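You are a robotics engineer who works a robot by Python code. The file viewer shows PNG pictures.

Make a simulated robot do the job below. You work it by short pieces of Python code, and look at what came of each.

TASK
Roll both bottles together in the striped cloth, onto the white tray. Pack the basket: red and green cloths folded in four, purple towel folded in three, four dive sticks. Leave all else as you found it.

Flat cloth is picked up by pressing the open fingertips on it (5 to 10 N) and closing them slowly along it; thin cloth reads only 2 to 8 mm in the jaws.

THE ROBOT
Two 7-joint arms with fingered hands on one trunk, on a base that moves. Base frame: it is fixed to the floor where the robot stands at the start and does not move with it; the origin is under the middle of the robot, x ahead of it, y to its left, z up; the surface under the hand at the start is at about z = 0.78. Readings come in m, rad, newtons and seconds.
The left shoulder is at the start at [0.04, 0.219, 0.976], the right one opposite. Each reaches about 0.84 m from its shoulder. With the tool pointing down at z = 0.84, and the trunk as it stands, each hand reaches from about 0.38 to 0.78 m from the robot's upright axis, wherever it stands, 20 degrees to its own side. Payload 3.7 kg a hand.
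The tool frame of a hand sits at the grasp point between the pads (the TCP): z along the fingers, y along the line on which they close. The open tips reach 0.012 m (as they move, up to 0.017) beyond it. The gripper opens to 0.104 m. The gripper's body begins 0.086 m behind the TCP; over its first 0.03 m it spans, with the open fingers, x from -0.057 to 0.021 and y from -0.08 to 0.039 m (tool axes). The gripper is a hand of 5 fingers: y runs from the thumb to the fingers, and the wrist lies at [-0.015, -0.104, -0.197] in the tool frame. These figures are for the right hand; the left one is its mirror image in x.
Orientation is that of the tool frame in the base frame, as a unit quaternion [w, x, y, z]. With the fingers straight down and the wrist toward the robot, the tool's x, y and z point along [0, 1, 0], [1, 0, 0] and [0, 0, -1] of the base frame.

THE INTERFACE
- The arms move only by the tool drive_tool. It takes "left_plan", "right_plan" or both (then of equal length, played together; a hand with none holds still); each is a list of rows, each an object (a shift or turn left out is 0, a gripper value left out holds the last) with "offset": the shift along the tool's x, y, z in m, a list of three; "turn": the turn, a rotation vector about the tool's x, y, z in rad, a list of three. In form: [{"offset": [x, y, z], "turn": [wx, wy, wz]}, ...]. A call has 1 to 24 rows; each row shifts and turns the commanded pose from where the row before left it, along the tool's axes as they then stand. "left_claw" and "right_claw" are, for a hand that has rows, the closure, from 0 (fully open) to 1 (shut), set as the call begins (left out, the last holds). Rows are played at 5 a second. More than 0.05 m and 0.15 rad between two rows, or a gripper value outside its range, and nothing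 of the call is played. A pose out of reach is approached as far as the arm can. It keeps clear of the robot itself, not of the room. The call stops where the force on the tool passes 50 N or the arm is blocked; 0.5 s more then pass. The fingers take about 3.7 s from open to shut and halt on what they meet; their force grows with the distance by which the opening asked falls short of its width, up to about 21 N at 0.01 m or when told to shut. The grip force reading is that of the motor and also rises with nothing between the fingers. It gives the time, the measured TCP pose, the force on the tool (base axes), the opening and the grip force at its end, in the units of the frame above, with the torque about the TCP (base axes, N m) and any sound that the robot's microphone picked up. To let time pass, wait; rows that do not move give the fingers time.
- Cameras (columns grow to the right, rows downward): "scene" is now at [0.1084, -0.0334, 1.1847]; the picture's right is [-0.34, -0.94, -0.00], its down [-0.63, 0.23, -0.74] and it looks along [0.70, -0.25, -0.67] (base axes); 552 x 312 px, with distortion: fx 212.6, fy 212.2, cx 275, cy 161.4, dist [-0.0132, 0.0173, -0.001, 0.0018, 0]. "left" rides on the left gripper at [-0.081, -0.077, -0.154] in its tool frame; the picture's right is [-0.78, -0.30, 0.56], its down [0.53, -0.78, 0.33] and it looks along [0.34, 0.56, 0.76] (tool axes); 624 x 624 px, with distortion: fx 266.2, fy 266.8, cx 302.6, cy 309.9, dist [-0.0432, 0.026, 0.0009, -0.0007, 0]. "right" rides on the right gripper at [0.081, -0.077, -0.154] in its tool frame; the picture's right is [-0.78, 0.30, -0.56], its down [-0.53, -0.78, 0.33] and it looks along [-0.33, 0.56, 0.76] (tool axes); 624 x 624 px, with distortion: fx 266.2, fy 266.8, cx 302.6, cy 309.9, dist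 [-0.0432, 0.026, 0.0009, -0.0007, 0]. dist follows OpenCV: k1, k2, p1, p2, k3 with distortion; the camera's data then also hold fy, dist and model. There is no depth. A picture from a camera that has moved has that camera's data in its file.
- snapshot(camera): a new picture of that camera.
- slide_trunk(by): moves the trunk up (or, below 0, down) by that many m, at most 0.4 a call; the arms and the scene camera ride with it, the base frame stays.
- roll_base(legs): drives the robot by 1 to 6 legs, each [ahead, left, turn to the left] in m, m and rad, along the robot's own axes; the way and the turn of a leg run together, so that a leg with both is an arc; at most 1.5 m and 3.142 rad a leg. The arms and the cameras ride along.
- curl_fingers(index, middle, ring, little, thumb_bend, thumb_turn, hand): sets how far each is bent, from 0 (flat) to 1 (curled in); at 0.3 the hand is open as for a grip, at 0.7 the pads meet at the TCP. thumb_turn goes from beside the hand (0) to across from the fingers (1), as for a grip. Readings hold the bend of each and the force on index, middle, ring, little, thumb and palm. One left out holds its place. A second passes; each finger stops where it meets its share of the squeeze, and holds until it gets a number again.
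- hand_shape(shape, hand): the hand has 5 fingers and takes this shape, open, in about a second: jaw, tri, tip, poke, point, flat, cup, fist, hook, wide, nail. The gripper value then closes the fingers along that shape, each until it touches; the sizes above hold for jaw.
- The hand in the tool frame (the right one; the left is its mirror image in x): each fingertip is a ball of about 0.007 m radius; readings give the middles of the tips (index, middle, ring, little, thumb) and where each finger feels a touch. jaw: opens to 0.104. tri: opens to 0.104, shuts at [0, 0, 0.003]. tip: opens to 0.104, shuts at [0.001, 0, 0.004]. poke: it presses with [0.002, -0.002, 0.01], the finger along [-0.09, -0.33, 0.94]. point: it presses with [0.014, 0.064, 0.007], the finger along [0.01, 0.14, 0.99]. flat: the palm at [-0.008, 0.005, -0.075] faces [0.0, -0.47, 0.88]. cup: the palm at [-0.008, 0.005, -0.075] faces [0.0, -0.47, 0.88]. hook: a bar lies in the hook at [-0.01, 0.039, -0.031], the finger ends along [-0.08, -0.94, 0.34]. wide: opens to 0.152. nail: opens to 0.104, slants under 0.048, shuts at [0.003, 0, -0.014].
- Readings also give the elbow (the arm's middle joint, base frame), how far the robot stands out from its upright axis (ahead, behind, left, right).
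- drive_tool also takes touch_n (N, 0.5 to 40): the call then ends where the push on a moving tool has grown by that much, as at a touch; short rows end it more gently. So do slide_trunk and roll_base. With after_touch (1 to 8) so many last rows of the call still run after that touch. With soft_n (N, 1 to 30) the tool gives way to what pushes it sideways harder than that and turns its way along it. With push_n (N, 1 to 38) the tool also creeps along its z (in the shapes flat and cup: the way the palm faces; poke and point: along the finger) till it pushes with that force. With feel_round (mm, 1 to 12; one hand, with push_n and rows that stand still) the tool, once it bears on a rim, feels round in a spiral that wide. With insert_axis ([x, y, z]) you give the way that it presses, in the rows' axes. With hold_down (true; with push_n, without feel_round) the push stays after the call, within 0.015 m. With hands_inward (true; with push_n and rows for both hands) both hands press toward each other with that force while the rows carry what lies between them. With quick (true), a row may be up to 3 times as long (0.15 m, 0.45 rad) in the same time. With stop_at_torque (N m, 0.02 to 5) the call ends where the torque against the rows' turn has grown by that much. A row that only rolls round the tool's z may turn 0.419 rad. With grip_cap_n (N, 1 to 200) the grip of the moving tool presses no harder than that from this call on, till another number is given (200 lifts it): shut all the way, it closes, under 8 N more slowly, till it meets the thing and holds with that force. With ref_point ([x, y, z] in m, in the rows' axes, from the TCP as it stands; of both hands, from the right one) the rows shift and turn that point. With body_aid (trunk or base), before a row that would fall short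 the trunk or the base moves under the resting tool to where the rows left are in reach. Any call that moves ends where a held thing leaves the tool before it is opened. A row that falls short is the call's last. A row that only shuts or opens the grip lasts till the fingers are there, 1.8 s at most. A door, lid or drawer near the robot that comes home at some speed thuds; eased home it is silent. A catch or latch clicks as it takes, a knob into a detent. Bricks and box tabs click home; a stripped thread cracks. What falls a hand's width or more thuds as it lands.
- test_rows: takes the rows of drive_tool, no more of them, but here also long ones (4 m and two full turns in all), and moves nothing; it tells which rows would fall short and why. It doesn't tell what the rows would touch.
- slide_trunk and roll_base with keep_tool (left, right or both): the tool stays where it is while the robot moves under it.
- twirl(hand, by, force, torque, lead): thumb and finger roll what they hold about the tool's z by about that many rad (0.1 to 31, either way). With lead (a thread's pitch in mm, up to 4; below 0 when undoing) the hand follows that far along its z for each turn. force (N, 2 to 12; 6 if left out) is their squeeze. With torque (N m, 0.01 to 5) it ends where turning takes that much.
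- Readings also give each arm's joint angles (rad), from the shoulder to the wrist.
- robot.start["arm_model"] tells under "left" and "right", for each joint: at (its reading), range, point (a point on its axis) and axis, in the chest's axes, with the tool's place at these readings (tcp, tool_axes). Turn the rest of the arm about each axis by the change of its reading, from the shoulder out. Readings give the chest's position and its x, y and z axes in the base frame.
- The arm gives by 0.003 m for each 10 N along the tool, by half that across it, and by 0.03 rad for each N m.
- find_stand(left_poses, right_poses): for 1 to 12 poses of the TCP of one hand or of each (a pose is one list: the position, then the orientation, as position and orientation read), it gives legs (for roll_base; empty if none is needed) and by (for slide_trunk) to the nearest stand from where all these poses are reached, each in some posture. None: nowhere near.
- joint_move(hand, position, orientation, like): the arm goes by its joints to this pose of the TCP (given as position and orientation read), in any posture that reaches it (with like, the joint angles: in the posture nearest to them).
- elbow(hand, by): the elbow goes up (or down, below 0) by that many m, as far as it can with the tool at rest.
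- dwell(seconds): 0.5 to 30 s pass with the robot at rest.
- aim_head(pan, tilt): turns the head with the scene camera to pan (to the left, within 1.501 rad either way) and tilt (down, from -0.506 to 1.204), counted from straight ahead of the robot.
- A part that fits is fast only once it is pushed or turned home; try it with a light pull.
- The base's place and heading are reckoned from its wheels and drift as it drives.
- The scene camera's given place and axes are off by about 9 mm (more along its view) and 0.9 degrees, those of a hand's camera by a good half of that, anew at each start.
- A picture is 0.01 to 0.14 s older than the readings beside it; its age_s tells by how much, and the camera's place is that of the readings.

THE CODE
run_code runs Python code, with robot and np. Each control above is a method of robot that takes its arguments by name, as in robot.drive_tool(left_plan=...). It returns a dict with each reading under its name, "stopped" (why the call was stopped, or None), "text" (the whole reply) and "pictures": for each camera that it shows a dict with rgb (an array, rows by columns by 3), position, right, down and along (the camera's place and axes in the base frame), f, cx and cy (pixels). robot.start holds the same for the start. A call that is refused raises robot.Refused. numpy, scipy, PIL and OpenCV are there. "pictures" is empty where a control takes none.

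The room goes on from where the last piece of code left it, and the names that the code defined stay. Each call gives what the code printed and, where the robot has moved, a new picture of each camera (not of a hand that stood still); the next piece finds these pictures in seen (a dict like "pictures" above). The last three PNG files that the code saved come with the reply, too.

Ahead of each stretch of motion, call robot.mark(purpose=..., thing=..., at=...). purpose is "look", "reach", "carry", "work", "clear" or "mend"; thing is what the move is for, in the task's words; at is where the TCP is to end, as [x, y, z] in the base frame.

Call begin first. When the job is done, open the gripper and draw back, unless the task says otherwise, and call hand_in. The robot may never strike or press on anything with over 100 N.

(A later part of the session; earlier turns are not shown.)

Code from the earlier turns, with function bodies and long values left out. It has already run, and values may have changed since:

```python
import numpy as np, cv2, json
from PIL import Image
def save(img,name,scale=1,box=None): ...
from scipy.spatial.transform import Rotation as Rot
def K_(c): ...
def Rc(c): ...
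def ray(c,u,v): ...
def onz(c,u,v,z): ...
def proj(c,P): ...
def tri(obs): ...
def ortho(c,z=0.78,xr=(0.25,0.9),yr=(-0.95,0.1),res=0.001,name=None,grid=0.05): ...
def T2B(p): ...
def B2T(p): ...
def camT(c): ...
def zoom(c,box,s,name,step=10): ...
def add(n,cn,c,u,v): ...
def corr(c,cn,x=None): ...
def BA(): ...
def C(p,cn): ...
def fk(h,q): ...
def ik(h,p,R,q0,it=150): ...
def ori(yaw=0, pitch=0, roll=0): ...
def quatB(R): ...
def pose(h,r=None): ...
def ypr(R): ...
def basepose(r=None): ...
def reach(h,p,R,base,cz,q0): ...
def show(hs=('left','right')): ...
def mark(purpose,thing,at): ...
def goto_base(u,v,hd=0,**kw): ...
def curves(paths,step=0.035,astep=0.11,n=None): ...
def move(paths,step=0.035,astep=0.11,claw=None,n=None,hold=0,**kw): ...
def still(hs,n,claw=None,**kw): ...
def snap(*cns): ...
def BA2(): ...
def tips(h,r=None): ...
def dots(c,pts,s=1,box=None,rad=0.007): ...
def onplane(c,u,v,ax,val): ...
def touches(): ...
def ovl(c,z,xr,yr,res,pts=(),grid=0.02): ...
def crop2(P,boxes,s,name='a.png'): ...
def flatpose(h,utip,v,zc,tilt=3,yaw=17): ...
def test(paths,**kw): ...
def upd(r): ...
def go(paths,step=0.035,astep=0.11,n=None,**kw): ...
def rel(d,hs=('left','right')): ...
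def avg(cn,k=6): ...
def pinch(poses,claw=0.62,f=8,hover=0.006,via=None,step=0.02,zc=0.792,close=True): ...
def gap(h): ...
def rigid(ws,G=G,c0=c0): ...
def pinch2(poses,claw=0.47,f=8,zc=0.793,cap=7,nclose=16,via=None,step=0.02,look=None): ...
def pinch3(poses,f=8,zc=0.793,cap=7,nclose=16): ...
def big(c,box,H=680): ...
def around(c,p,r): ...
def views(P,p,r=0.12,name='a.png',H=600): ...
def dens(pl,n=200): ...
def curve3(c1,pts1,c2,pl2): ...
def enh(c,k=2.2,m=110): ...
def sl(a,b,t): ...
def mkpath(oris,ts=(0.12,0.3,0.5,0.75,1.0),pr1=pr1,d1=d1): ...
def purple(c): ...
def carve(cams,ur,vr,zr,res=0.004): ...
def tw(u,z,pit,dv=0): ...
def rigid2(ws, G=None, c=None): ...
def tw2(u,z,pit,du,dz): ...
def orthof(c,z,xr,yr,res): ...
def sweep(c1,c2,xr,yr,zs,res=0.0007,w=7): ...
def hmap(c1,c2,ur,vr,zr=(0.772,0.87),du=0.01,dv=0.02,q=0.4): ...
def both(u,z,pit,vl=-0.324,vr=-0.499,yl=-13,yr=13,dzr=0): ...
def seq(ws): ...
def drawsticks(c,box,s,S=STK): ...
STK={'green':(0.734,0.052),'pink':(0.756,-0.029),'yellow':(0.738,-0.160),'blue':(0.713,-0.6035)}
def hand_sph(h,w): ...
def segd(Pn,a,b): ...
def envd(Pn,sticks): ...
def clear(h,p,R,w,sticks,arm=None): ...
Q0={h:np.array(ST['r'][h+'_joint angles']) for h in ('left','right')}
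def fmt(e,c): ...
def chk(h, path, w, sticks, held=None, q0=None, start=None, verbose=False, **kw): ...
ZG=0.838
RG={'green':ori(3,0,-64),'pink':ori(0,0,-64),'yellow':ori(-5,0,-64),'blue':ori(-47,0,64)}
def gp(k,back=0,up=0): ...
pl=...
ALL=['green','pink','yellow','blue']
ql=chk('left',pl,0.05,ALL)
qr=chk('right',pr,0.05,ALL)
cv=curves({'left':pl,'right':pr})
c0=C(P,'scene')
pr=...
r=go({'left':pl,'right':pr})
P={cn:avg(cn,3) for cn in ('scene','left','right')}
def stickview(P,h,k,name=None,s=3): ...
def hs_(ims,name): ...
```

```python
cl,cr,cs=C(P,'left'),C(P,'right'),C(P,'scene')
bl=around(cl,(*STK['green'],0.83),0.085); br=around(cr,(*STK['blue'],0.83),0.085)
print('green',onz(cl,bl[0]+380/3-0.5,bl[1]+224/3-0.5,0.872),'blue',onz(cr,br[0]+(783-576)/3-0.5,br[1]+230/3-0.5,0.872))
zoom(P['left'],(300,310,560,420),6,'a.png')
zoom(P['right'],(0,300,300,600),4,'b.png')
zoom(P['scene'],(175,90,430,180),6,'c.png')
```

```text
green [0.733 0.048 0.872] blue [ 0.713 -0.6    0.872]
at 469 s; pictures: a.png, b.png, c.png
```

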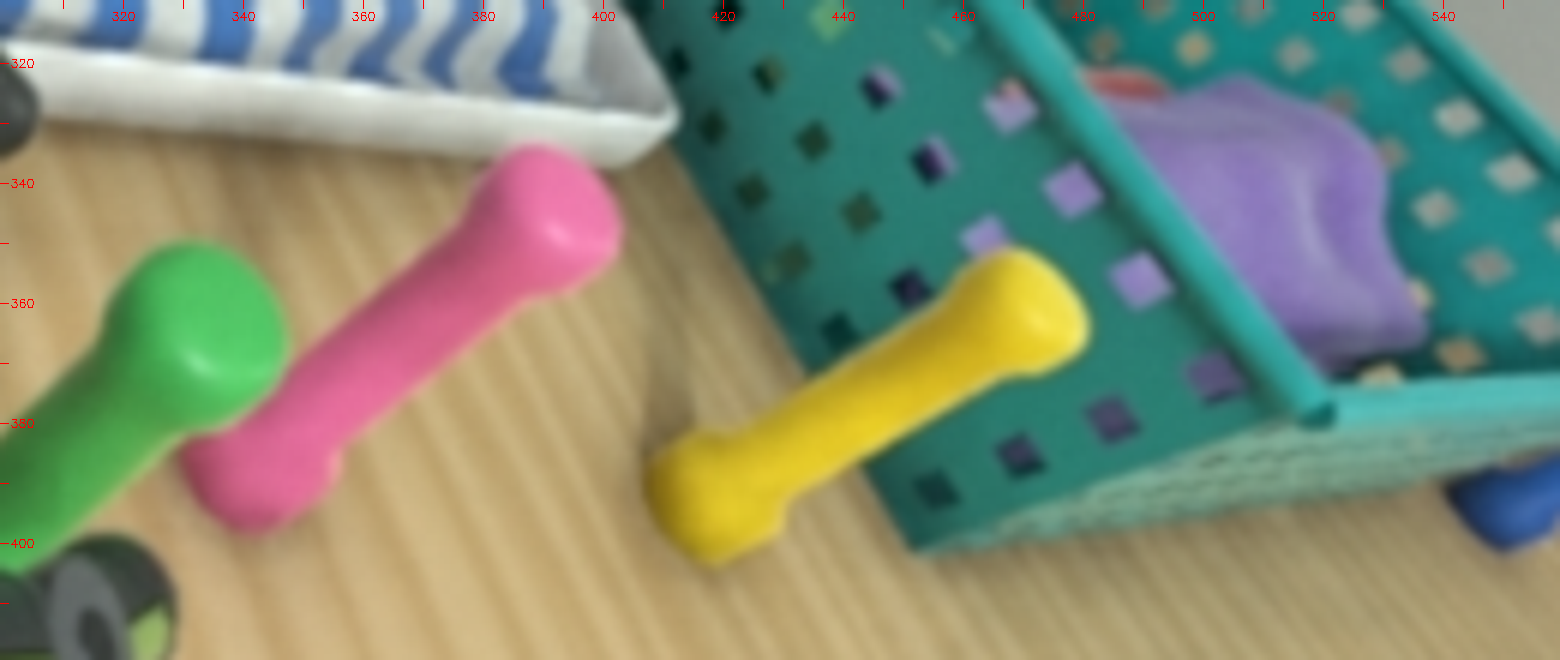

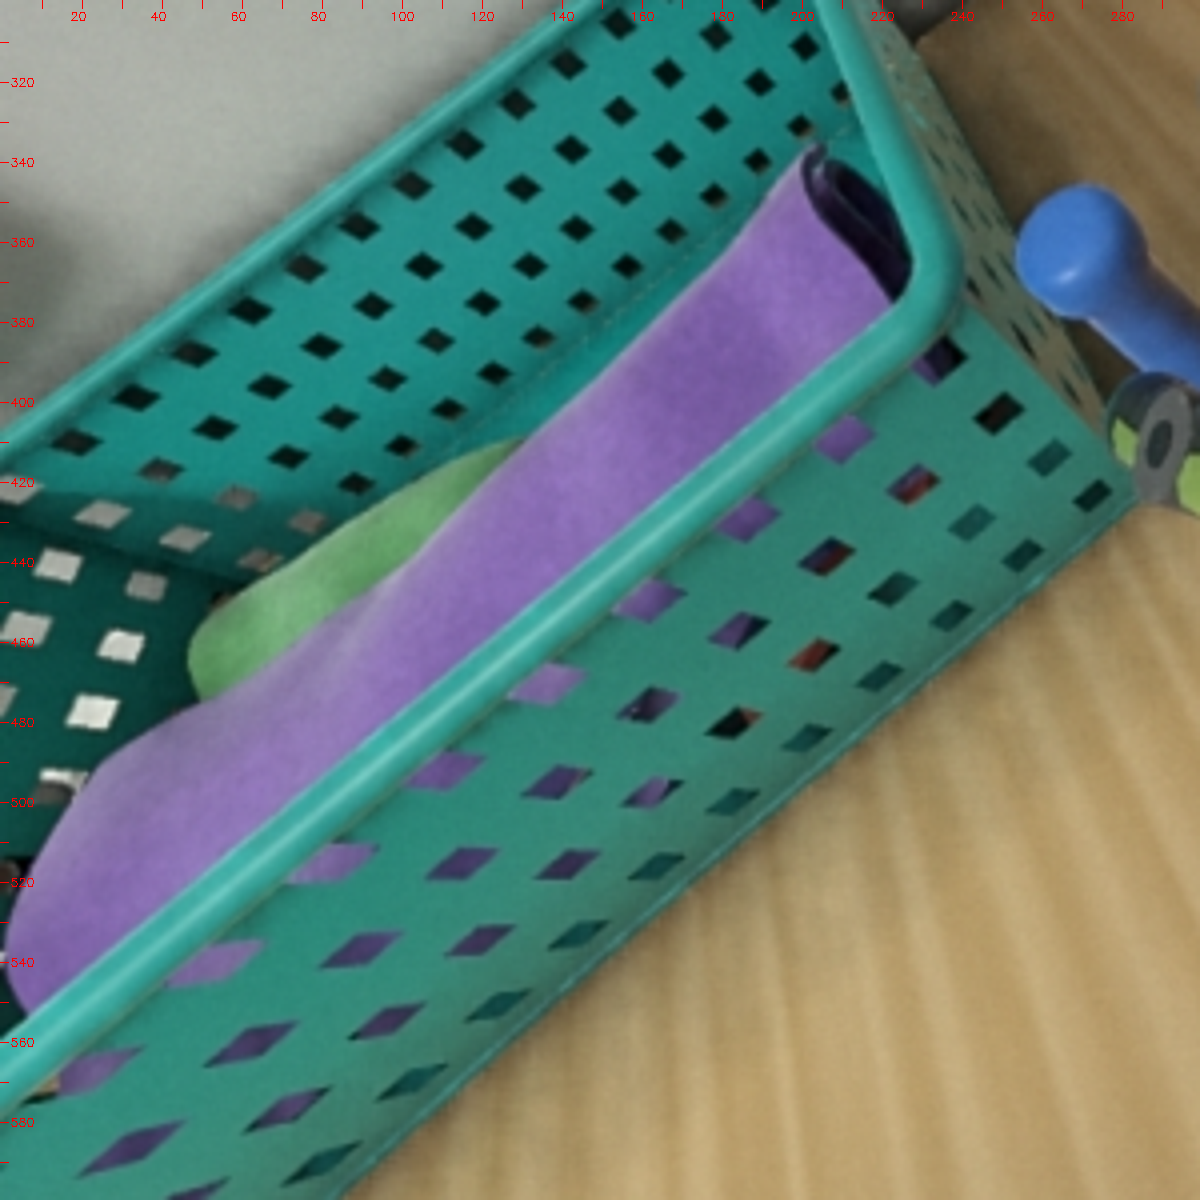

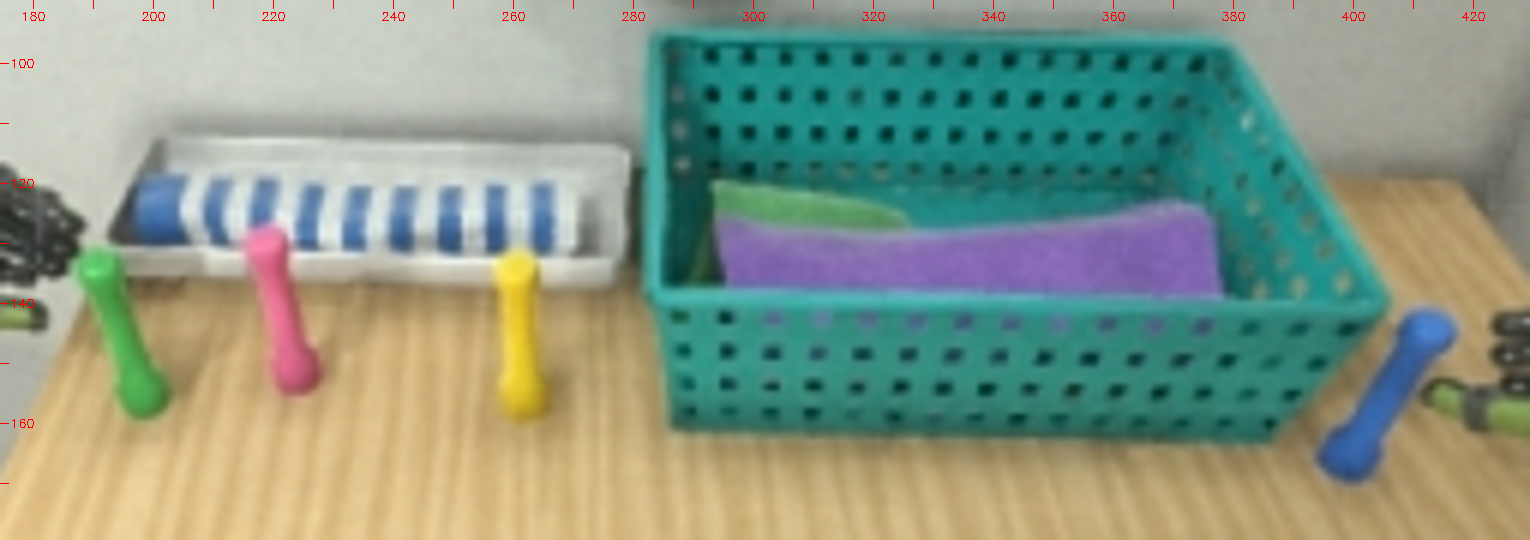

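```python
STK['green']=(0.733,0.049); STK['blue']=(0.713,-0.601)
print('pink',onz(cl,391,346,0.872),onz(cl,343,386,0.789),'yellow',onz(cl,469,361,0.872),onz(cl,418.5,392,0.789))
mark('reach','dive sticks',gp('green'))
r=go({'left':[(gp('green'),RG['green'])],'right':[(gp('blue'),RG['blue'])]},step=0.018); print(r['stopped']); show()
if not r['stopped']:
    r=still(['left','right'],7,claw=1.0,grip_cap_n=9); print(r['stopped']); show()
    for h in ('left','right'): print(np.array(r[h+'_fingertips']))
```

```text
pink [ 0.756 -0.035  0.872] [ 0.753 -0.031  0.789] yellow [ 0.741 -0.167  0.872] [ 0.739 -0.163  0.789]
None
left [0.733 0.051 0.839] [  3.2   0.  -63.8] F [ 0.4  0.1 -0.3] w 0.0495 g 0.1 ff [0.0, 0.1, 0.1, 0.1, 0.0, 0.1] q [0.588, 1.161, -0.742, 1.318, 2.482, -0.632, -0.11] el [0.33 0.26 0.97]
right [ 0.711 -0.603  0.838] [-49.    0.1  64. ] F [0.4 0.8 0.6] w 0.0495 g 0.1 ff [0.0, 0.0, 0.1, 0.0, 0.0, 0.1] q [0.859, 1.051, -1.138, 1.592, 0.18, -0.353, 2.424] el [ 0.23 -0.72  0.97]
base [ 0.127 -0.219 -8.938] chest z 1.0806 t 470.0 out [0.68, 0.39, 0.58, 0.56]
None
left [0.733 0.051 0.839] [  3.2   0.  -63.8] F [0.7 0.3 0.2] w 0.0106 g 8.8 ff [4.7, 2.9, 1.0, 0.1, 8.8, 0.0] q [0.59, 1.161, -0.742, 1.316, 2.482, -0.632, -0.11] el [0.33 0.26 0.97]
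right [ 0.711 -0.603  0.839] [-49.    0.1  64. ] F [0.7 0.5 1.5] w 0.0101 g 9.1 ff [5.1, 2.7, 1.3, 0.0, 9.0, 0.0] q [0.86, 1.052, -1.138, 1.592, 0.18, -0.353, 2.423] el [ 0.23 -0.72  0.98]
base [ 0.127 -0.219 -8.938] chest z 1.0806 t 473.1 out [0.66, 0.39, 0.58, 0.56]
[[-0.006  0.011  0.004]
 [ 0.011  0.012  0.004]
 [ 0.028  0.006 -0.   ]
 [ 0.043  0.008 -0.012]
 [-0.001 -0.015  0.003]]
[[ 0.006  0.01   0.005]
 [-0.011  0.011  0.005]
 [-0.028  0.005  0.   ]
 [-0.043  0.006 -0.012]
 [-0.    -0.015  0.003]]
at 473 s; pictures: scene, right, left
```

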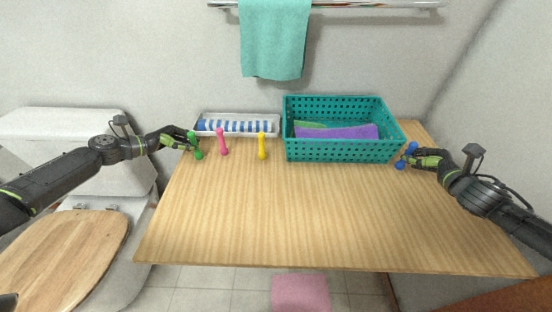

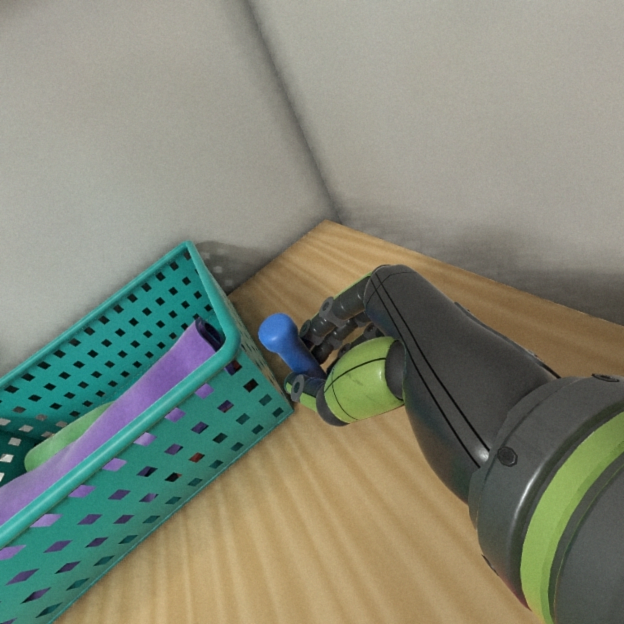

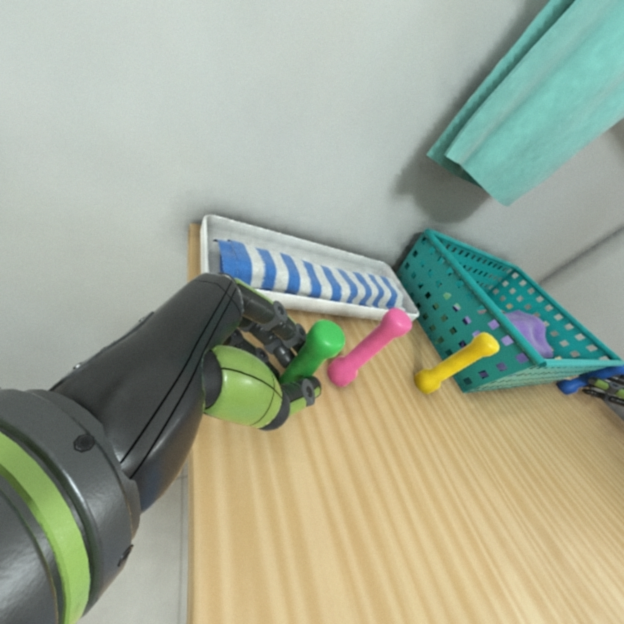

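```python
P={cn:avg(cn,4) for cn in ('scene','left','right')}
hs_([stickview(P,'left','green',s=4),stickview(P,'right','blue',s=4)],'a.png')
crop2(P,[('scene',(160,115,220,170)),('scene',(385,125,445,180))],12,'b.png')
print([k for k in r.keys() if k.startswith('left')]); print(r['text'][:1800])
```

```text
['left_position', 'left_orientation', 'left_wrist_force', 'left_mean force', 'left_wrist_torque', 'left_width', 'left_grip_force', 'left_shape', 'left_bend', 'left_finger forces', 'left_fingertips', 'left_touch', 'left_joint angles', 'left_elbow', "left joints allow a turn about the tool's z of"]
clock: 473.1
left_position: [0.7297, -0.0846, 0.839]
left_orientation: [0.349, 0.638, 0.56, -0.397]
left_wrist_force: [0.8, 0.2, 0.2]
left_mean force: [0.65, 0.27, 0.15]
left_wrist_torque: [-0.08, -0.01, -0.09]
left_width: 0.0106
left_grip_force: 8.8
left_shape: jaw
left_bend: [0.67, 0.66, 0.7, 0.71, 0.64, 1.0]
left_finger forces: [4.7, 2.9, 1.0, 0.1, 8.8, 0.0]
left_fingertips: [[-0.006, 0.0112, 0.004], [0.0111, 0.0117, 0.0035], [0.0282, 0.0062, -0.0003], [0.0433, 0.0082, -0.0118], [-0.0009, -0.0152, 0.0029]]
left_touch: [[-0.0055, 0.0073, 0.0022], [0.0106, 0.0074, 0.0042], [0.0243, 0.0041, 0.0067], -, [-0.0006, -0.0102, 0.002]]
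left_joint angles: [0.59, 1.161, -0.742, 1.316, 2.482, -0.632, -0.11]
left_elbow: [0.375, 0.1967, 0.974]
right_position: [0.5878, -0.7235, 0.8386]
right_orientation: [-0.138, 0.818, 0.223, 0.512]
right_wrist_force: [0.8, 0.4, 1.5]
right_mean force: [0.58, 0.64, 0.99]
right_wrist_torque: [-0.05, 0.08, -0.16]
right_width: 0.0101
right_grip_force: 9.1
right_shape: jaw
right_bend: [0.67, 0.66, 0.71, 0.71, 0.63, 1.0]
right_finger forces: [5.1, 2.7, 1.3, 0.0, 9.0, 0.0]
right_fingertips: [[0.0059, 0.01, 0.0052], [-0.011, 0.0115, 0.0049], [-0.0279, 0.0055, 0.0002], [-0.0431, 0.0062, -0.0117], [-0.0002, -0.0152, 0.0027]]
right_touch: [[0.0046, 0.0063, 0.002], [-0.0103, 0.0063, 0.0035], [-0.0245, 0.0052, 0.0075], -, [-0.0001, -0.011, 0.0024]]
right_joint angles: [0.86, 1.052, -1.138, 1.592, 0.18, -0.353, 2.423]
right_elbow: [0.0901, -0.752, 0.975]
left joints allow a turn about the tool's z of: [1.047, -2.094]
right joints allow a turn about the tool's z of: [2.443, -1.92]
trunk travel left (down, up): [-0.319, 0.152]
robot x, y, heading: [0.0848, -0.2382, -0.341]
stands out: [0.66, 0.39, 0.58, 0.56]
chest position: [0.0859, -0.2355, 1.0806]
chest axes: [
at 473 s; pictures: a.png, b.png
```

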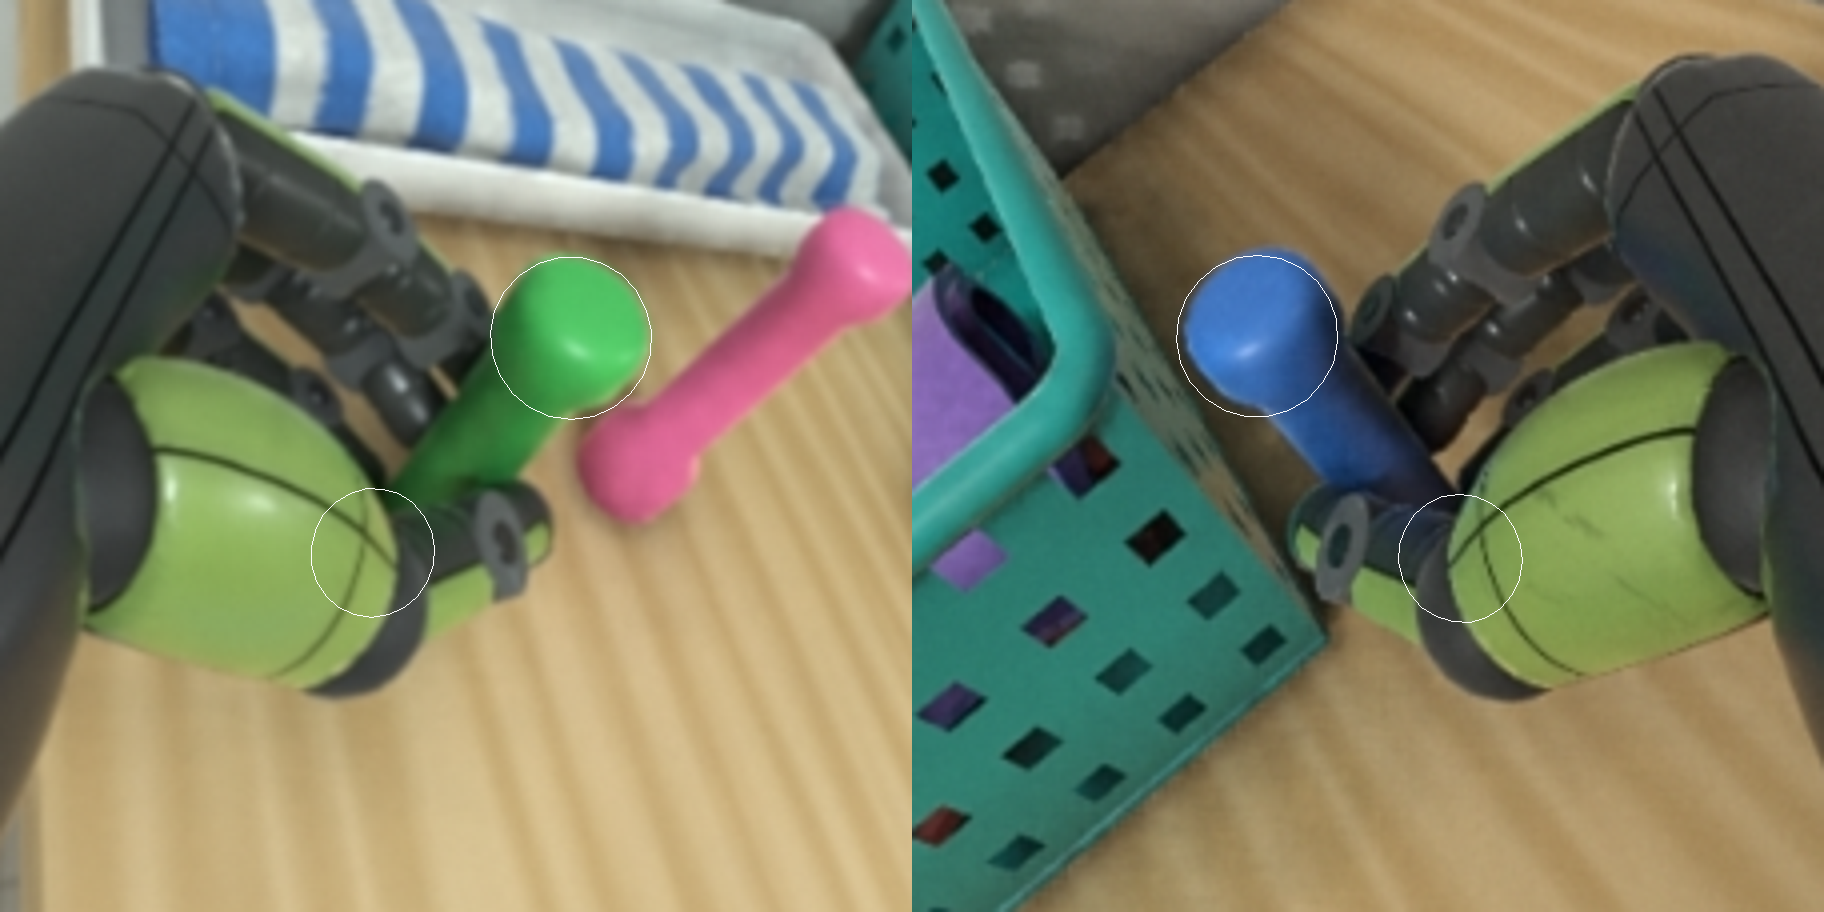

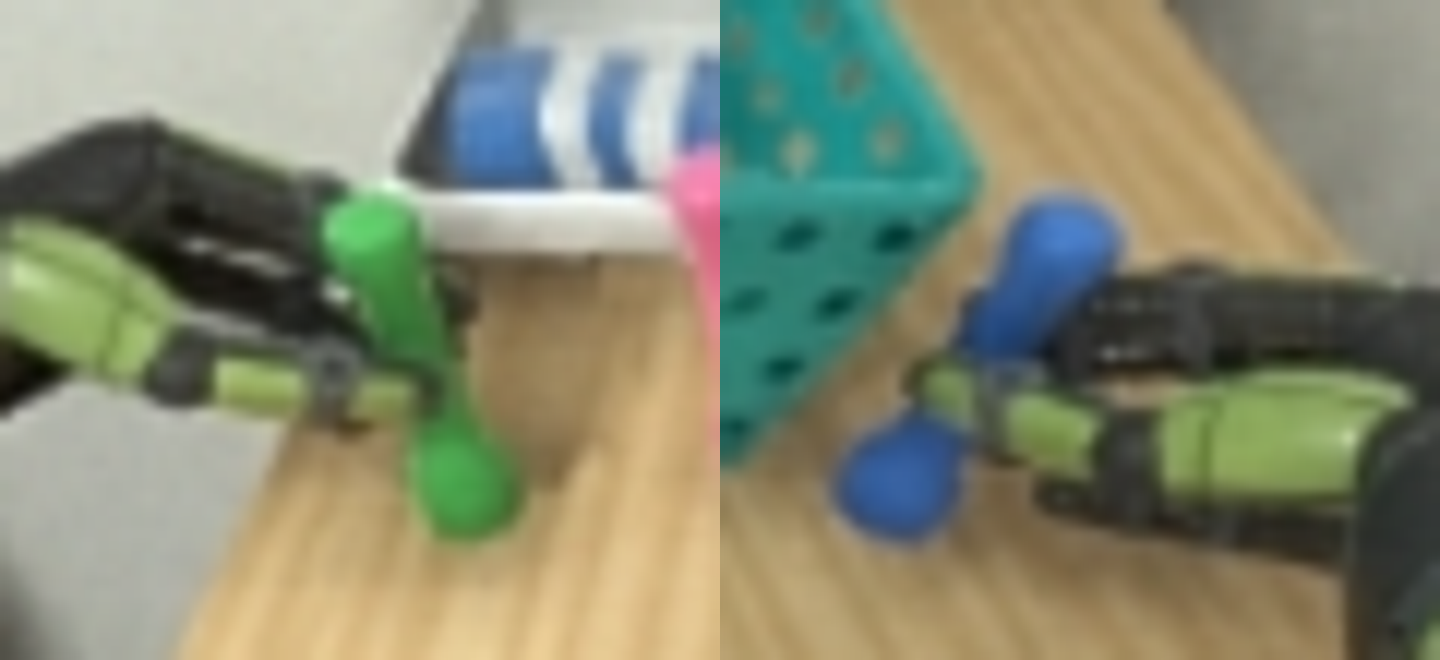

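```python
STK['pink']=(0.755,-0.032); STK['yellow']=(0.740,-0.163)
A=np.array
PL={'blue':(A([0.797,-0.477]),ori(84,-10,-26)),'green':(A([0.797,-0.417]),ori(-88,4,26)),'pink':(A([0.797,-0.368]),ori(-88,-3,26)),'yellow':(A([0.797,-0.321]),ori(-86,-13,26))}
def pp(k,z): return (A([*PL[k][0],z]),PL[k][1])
HELD={h:(pose(h)[1].T@A([0,0,1.]),0.063) for h in ('left','right')}
pr=[(A([0.700,-0.606,0.90]),RG['blue']),(A([0.705,-0.585,0.975]),ori(-36,0,44)),(A([0.765,-0.505,0.985]),ori(25,-8,2)),pp('blue',0.935),pp('blue',0.862)]
pl=[(A([0.730,0.053,0.90]),RG['green']),(A([0.728,0.04,0.965]),ori(0,0,-58)),(A([0.725,-0.04,0.99]),ori(-10,0,-40)),(A([0.73,-0.11,0.99]),ori(-22,0,-26)),(A([0.735,-0.13,0.99]),ori(-25,0,-22))]
chk('right',pr,0.015,['pink','yellow'],held=HELD['right']); chk('left',pl,0.015,['pink','yellow'],held=HELD['left'])
cv=curves({'left':pl,'right':pr}); N=len(cv['left'][0]); print(N)
def fulltest(paths,**kw):
    cv=curves(paths,**kw); a={}
    for h in cv:
        Pp,Rs=cv[h][1],cv[h][2]; idx=np.unique(np.linspace(0,len(Pp)-1,min(25,len(Pp))).round().astype(int))
        a[h+'_plan']=[{'offset':(Rs[i].T@(Pp[j]-Pp[i])).tolist(),'turn':Rot.from_matrix(Rs[i].T@Rs[j]).as_rotvec().tolist()} for i,j in zip(idx[:-1],idx[1:])]
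    t=robot.test_rows(**a)['text']; print(' | '.join(l for l in t.split('\n') if 'fingertips' not in l)[:600]); return t.startswith('every row')
fulltest({'left':pl,'right':pr})
```

```text
right rows 31 err 0.000 dq 0.22 {'basket': 0.014, 'Sbasket': 0.013, 'rwall': 0.001} [ 1.5  0.3 -1.4  0.6  1.8 -1.1 -1.6]
left rows 11 err 0.000 dq 0.11 {'table': 0.023, 'pink': 0.062, 'yellow': 0.102, 'teal': 0.092} [ 1.5  0.8 -1.1  1.4  1.5 -1.2  0.5]
32
every row is in reach
at 473 s; pictures: scene
```

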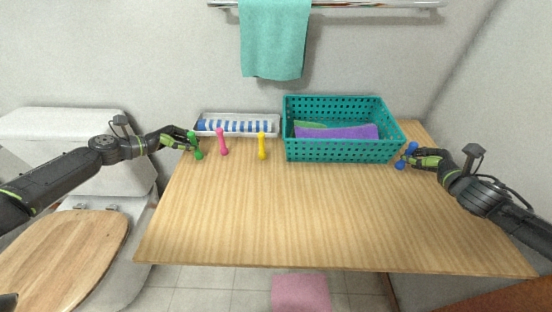

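```python
pr2=pr[:3]+[pp('blue',0.915)]; pl2=pl[:3]+[pl[4]]
chk('right',pr2,0.015,['pink','yellow'],held=HELD['right'])
print(len(curves({'left':pl2,'right':pr2},astep=0.138)['left'][0]))
mark('carry','dive sticks',pp('blue',0.825)[0])
assert fulltest({'left':pl2,'right':pr2},astep=0.138)
r=go({'left':pl2,'right':pr2},astep=0.138); print(r['stopped']); show()
P={cn:avg(cn,3) for cn in ('scene','left','right')}
zoom(P['scene'],(230,50,430,180),7,'a.png')
```

```text
right rows 28 err 0.000 dq 0.22 {'basket': 0.014, 'Sbasket': 0.013, 'rwall': 0.001} [ 1.6  0.3 -1.4  0.6  1.8 -1.2 -1.6]
25
every row is in reach
None
left [ 0.734 -0.129  0.991] [-25.    0.2 -22.3] F [ 0.9 -0.2 -0.8] w 0.0112 g 9.3 ff [4.3, 2.8, 1.0, 0.1, 8.6, 0.0] q [1.457, 0.803, -1.103, 1.463, 1.534, -1.206, 0.466] el [0.46 0.17 1.07]
right [ 0.799 -0.477  0.915] [ 84.2  -9.7 -26. ] F [ 0.  -0.2 -0.5] w 0.0088 g 9.1 ff [5.1, 2.6, 0.6, 0.1, 8.7, 0.1] q [1.559, 0.312, -1.337, 0.628, 1.784, -1.21, -1.56] el [ 0.42 -0.56  1.08]
base [ 0.127 -0.219 -8.938] chest z 1.0818 t 479.2 out [0.75, 0.39, 0.51, 0.36]
at 479 s; pictures: scene, right, left, a.png
```

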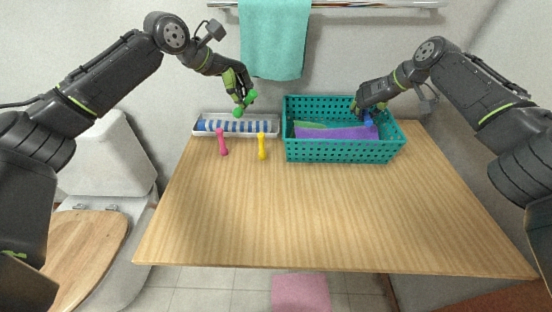

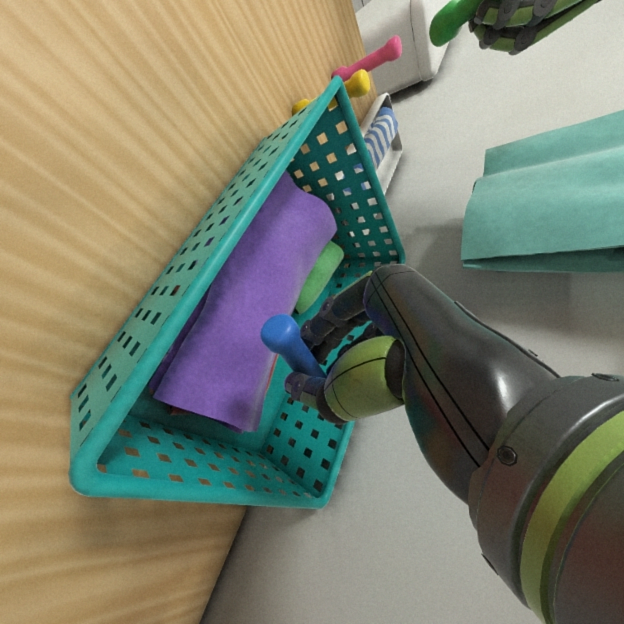

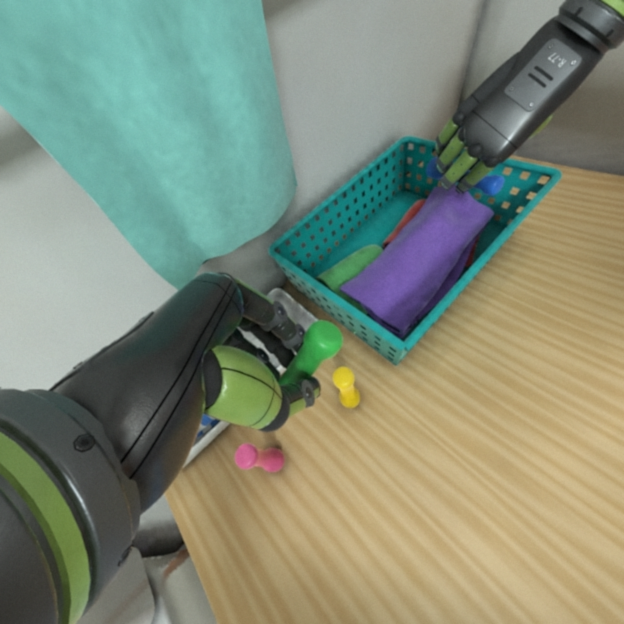

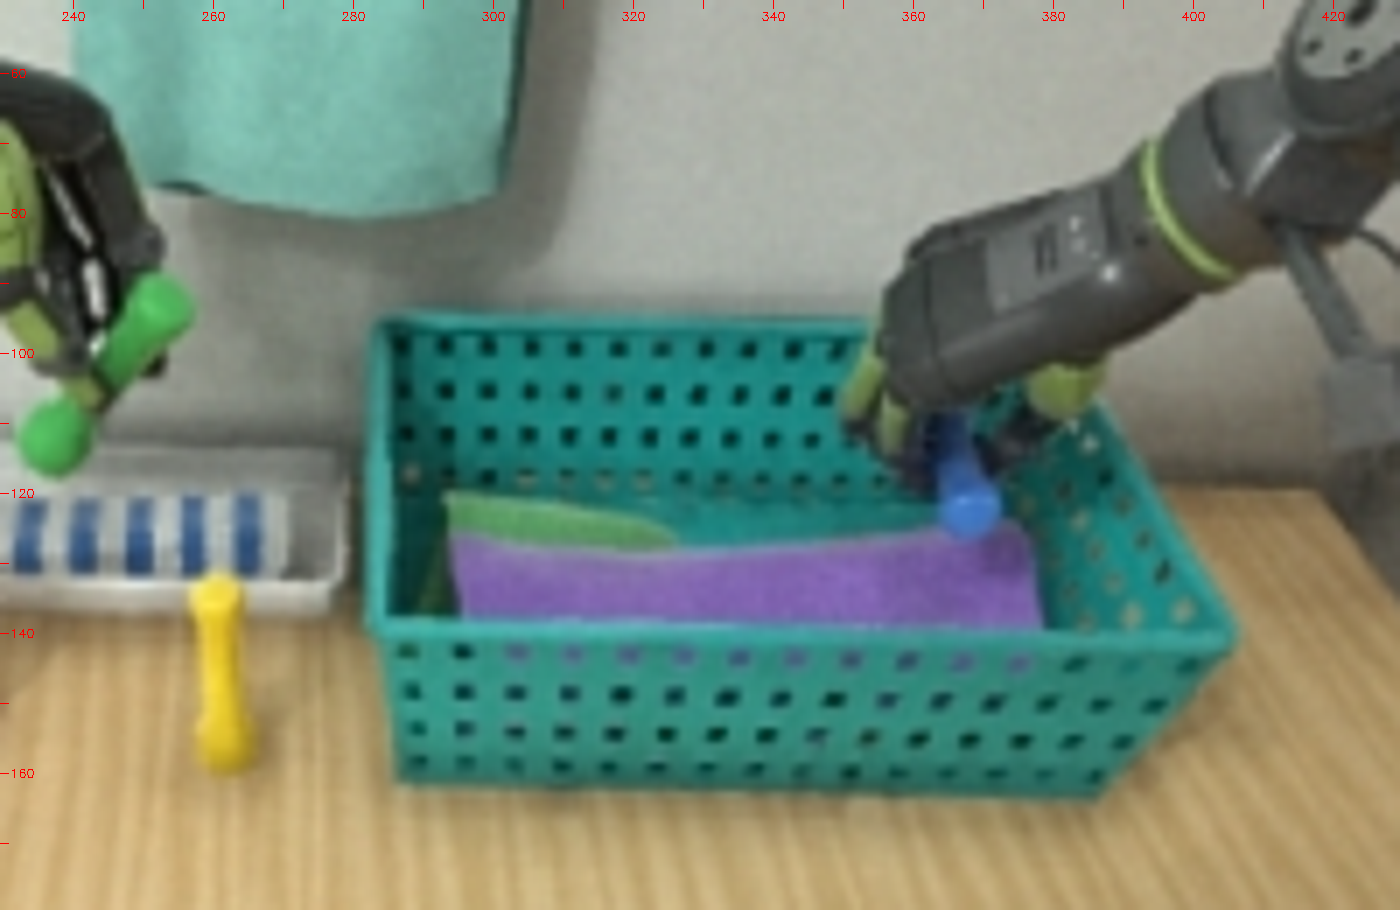

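```python
PL['blue']=(A([0.802,-0.477]),PL['blue'][1])
mark('carry','dive sticks',pp('blue',0.825)[0])
r=go({'right':[pp('blue',0.858)]},step=0.03); print(r['stopped']); show(['right'])
r=go({'right':[pp('blue',0.816)]},step=0.005,touch_n=2.0); print(r['stopped']); show(['right'])
P={cn:avg(cn,3) for cn in ('scene','left','right')}
Image.fromarray(np.hstack([big(P['left'],(300,120,560,380),700),big(P['right'],(100,150,450,500),700)])).save('a.png')
```

```text
None
right [ 0.801 -0.477  0.859] [ 84.1 -10.4 -25.9] F [ 0.2 -0.1 -0.3] w 0.0088 g 9.2 ff [5.2, 2.6, 0.6, 0.0, 8.5, 0.1] q [1.464, 0.295, -1.321, 0.602, 1.751, -1.136, -1.609] el [ 0.43 -0.56  1.05]
base [ 0.127 -0.219 -8.938] chest z 1.0818 t 480.9 out [0.75, 0.39, 0.51, 0.36]
STOPPED: stopped in row 7 (right hand): the force on the tool changed by as much as was asked; the commanded pose now l
stopped in row 7 (right hand): the force on the tool changed by as much as was asked; the commanded pose now lies on the row's line, as far along as the tool got
right [ 0.802 -0.478  0.838] [ 83.7 -10.  -26. ] F [ 0.5 -0.   0.4] w 0.011 g 9.4 ff [5.1, 3.0, 1.4, 0.0, 9.4, 0.1] q [1.426, 0.286, -1.306, 0.579, 1.74, -1.108, -1.635] el [ 0.42 -0.56  1.04]
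base [ 0.127 -0.219 -8.938] chest z 1.0818 t 482.7 out [0.75, 0.39, 0.51, 0.36]
at 483 s; pictures: scene, right, a.png
```

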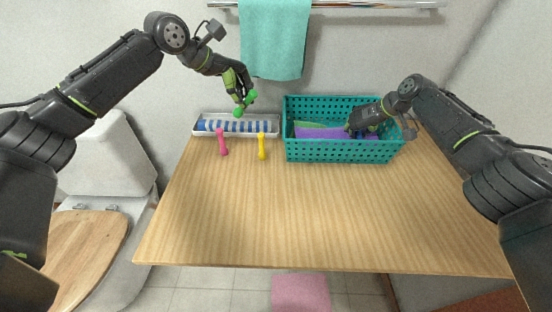

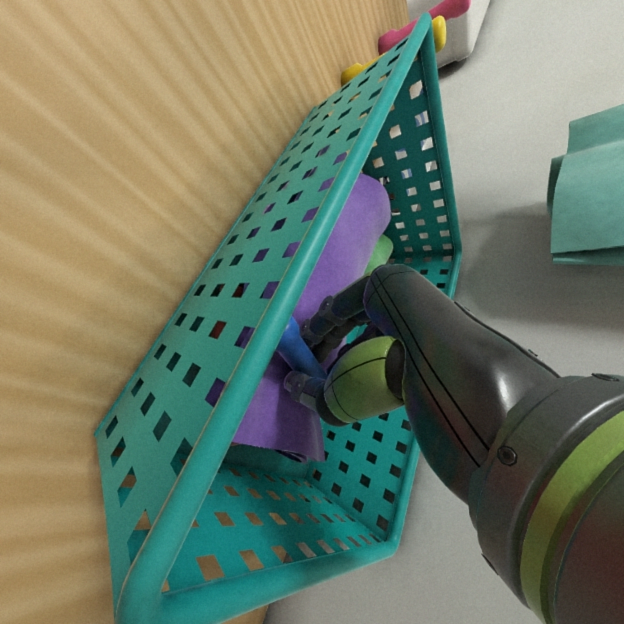

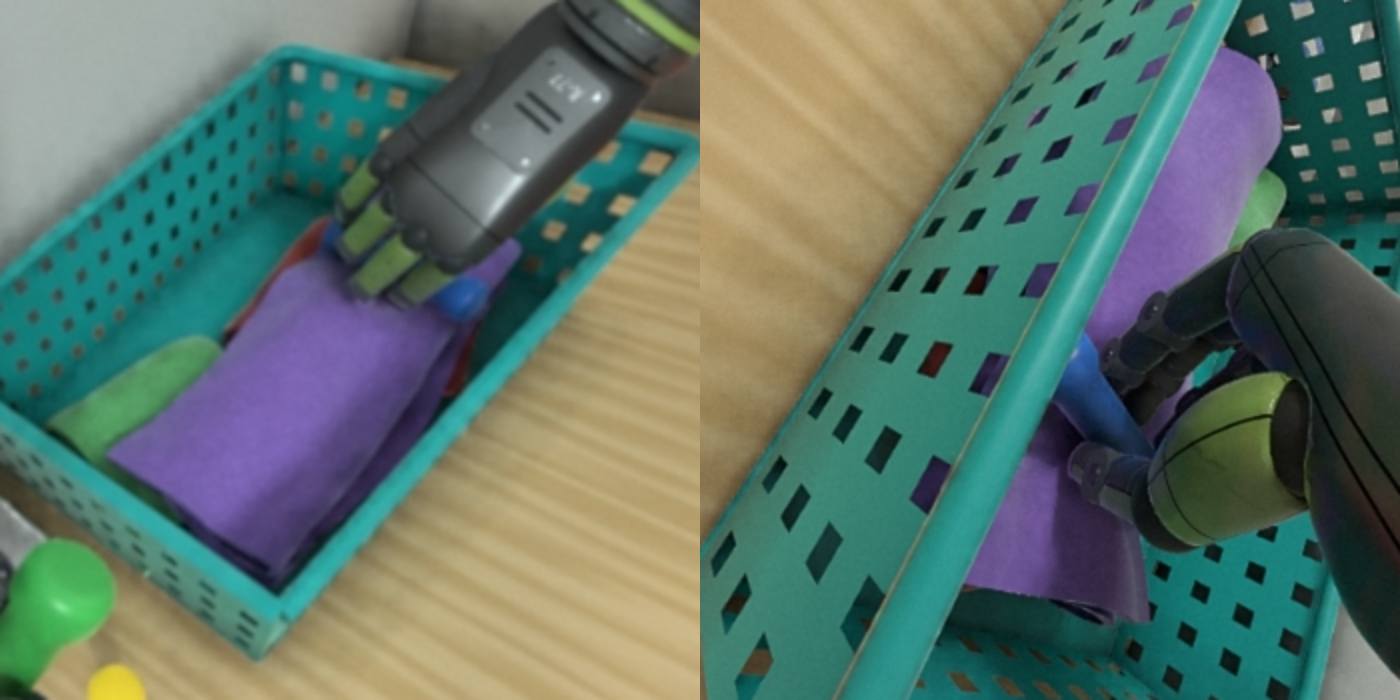

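```python
r=go({'right':[pp('blue',0.829)]},step=0.004,touch_n=4.0); print(r['stopped']); show(['right'])
mark('clear','dive sticks',pp('blue',0.96)[0])
r=still(['right'],4,claw=0.64); print(r['stopped']); show(['right'])
P={cn:avg(cn,3) for cn in ('scene','left','right')}
Image.fromarray(np.hstack([big(P['left'],(300,120,560,380),700),big(P['right'],(100,150,450,500),700)])).save('a.png')
```

```text
None
right [ 0.802 -0.476  0.831] [ 83.8 -10.  -26.2] F [ 0.4 -0.2  3.2] w 0.011 g 8.8 ff [5.9, 2.8, 3.2, 0.0, 9.9, 0.0] q [1.412, 0.283, -1.3, 0.576, 1.737, -1.096, -1.642] el [ 0.43 -0.56  1.04]
base [ 0.127 -0.219 -8.938] chest z 1.0818 t 483.8 out [0.75, 0.39, 0.51, 0.35]
None
right [ 0.801 -0.476  0.829] [ 83.7 -10.  -26. ] F [-0.4  0.1  1.5] w 0.0332 g 1.5 ff [0.0, 0.0, 0.0, 0.0, 0.0, 0.0] q [1.412, 0.281, -1.3, 0.572, 1.738, -1.098, -1.644] el [ 0.43 -0.55  1.04]
base [ 0.127 -0.219 -8.823] chest z 1.0818 t 485.9 out [0.75, 0.39, 0.51, 0.35]
at 486 s; pictures: scene, right, a.png
```

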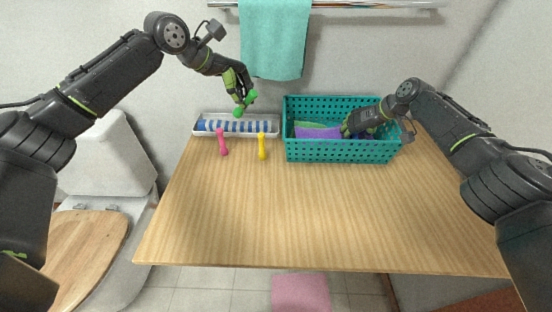

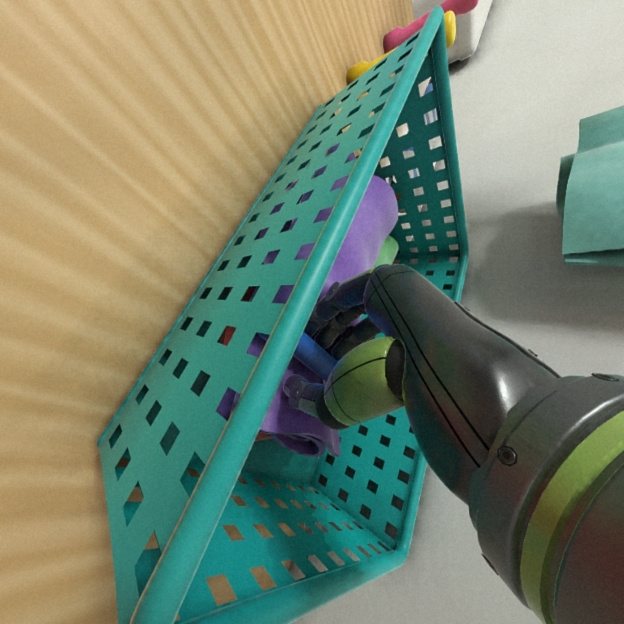

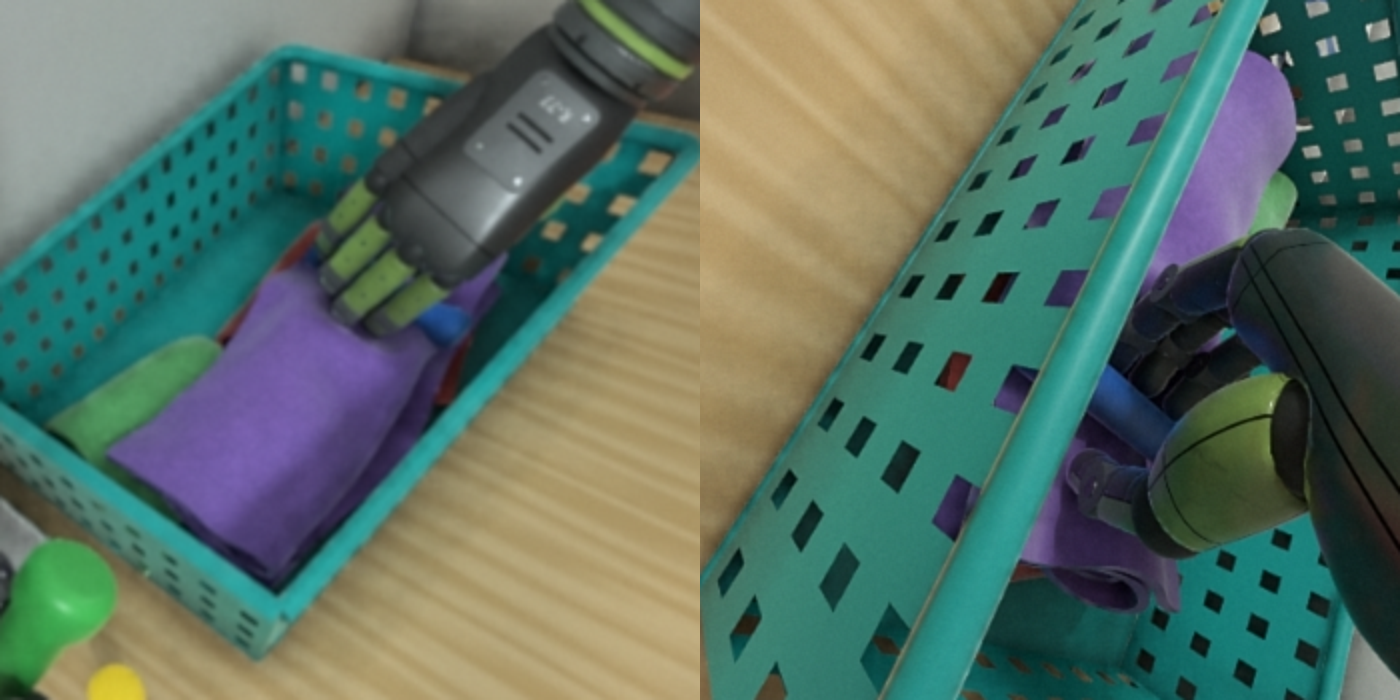

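```python
PL['green']=(A([0.797,-0.415]),ori(-88,4,26))
pr=[pp('blue',0.90),(A([0.765,-0.525,0.965]),ori(76,-6,-22)),(A([0.69,-0.585,0.98]),ori(60,0,-14)),(A([0.665,-0.59,0.98]),ori(55,0,-12)),(A([0.66,-0.59,0.98]),ori(55,0,-12))]
pl=[(A([0.742,-0.16,0.99]),ori(-32,0,-14)),(A([0.76,-0.23,0.985]),ori(-48,1,0)),(A([0.785,-0.34,0.965]),ori(-72,3,17)),pp('green',0.92),pp('green',0.86)]
chk('right',pr,0.035,['pink','yellow']); chk('left',pl,0.015,['pink','yellow'],held=HELD['left'])
def mind(paths,w={'left':0.02,'right':0.04},**kw):
    cv=curves(paths,**kw); m=9
    for i in range(len(cv['left'][1])):
        X={}
        for h in cv: S=hand_sph(h,w[h]); X[h]=(cv[h][1][i]+S[:,:3]@cv[h][2][i].T,S[:,3])
        m=min(m,(np.linalg.norm(X['left'][0][:,None]-X['right'][0][None],axis=2)-X['left'][1][:,None]-X['right'][1][None]).min())
    return m,len(cv['left'][0])
print(mind({'left':pl,'right':pr},astep=0.13))
assert mind({'left':pl,'right':pr},astep=0.13)[0]>0.04 and fulltest({'left':pl,'right':pr},astep=0.13)
mark('carry','dive sticks',pp('green',0.83)[0])
r=go({'left':pl,'right':pr},astep=0.13); print(r['stopped']); show()
P={cn:avg(cn,3) for cn in ('scene','left','right')}
views({k:P[k] for k in ('left','right')},(0.81,-0.43,0.82),r=0.15,name='a.png',H=750)
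```

```text
right rows 9 err 0.000 dq 0.11 {'basket': 0.024, 'rwall': 0.007} [ 1.6  0.9 -1.3  1.3  1.8 -1.3 -0.8]
left rows 14 err 0.000 dq 0.13 {'teal': 0.068, 'basket': 0.03, 'Sbasket': 0.031} [ 1.4 -0.1 -1.2  0.5  1.4 -0.8 -1. ]
(np.float64(0.09505312508281923), 14)
every row is in reach
None
left [ 0.797 -0.415  0.86 ] [-88.1   3.8  26.3] F [ 0.4  0.4 -0.7] w 0.0108 g 8.6 ff [4.4, 2.9, 1.0, 0.0, 8.9, 0.1] q [1.449, -0.089, -1.438, 0.572, 1.634, -0.742, -0.981] el [ 0.5  -0.1   1.05]
right [ 0.662 -0.591  0.98 ] [ 55.4   0.3 -11.8] F [0.1 0.  0. ] w 0.0361 g 0.1 ff [0.0, 0.0, 0.0, 0.0, 0.0, 0.1] q [1.569, 0.916, -1.255, 1.323, 1.787, -1.262, -0.796] el [ 0.3  -0.71  1.09]
base [ 0.127 -0.219 -8.938] chest z 1.0847 t 490.6 out [0.74, 0.39, 0.28, 0.53]
at 491 s; pictures: scene, right, left, a.png
```

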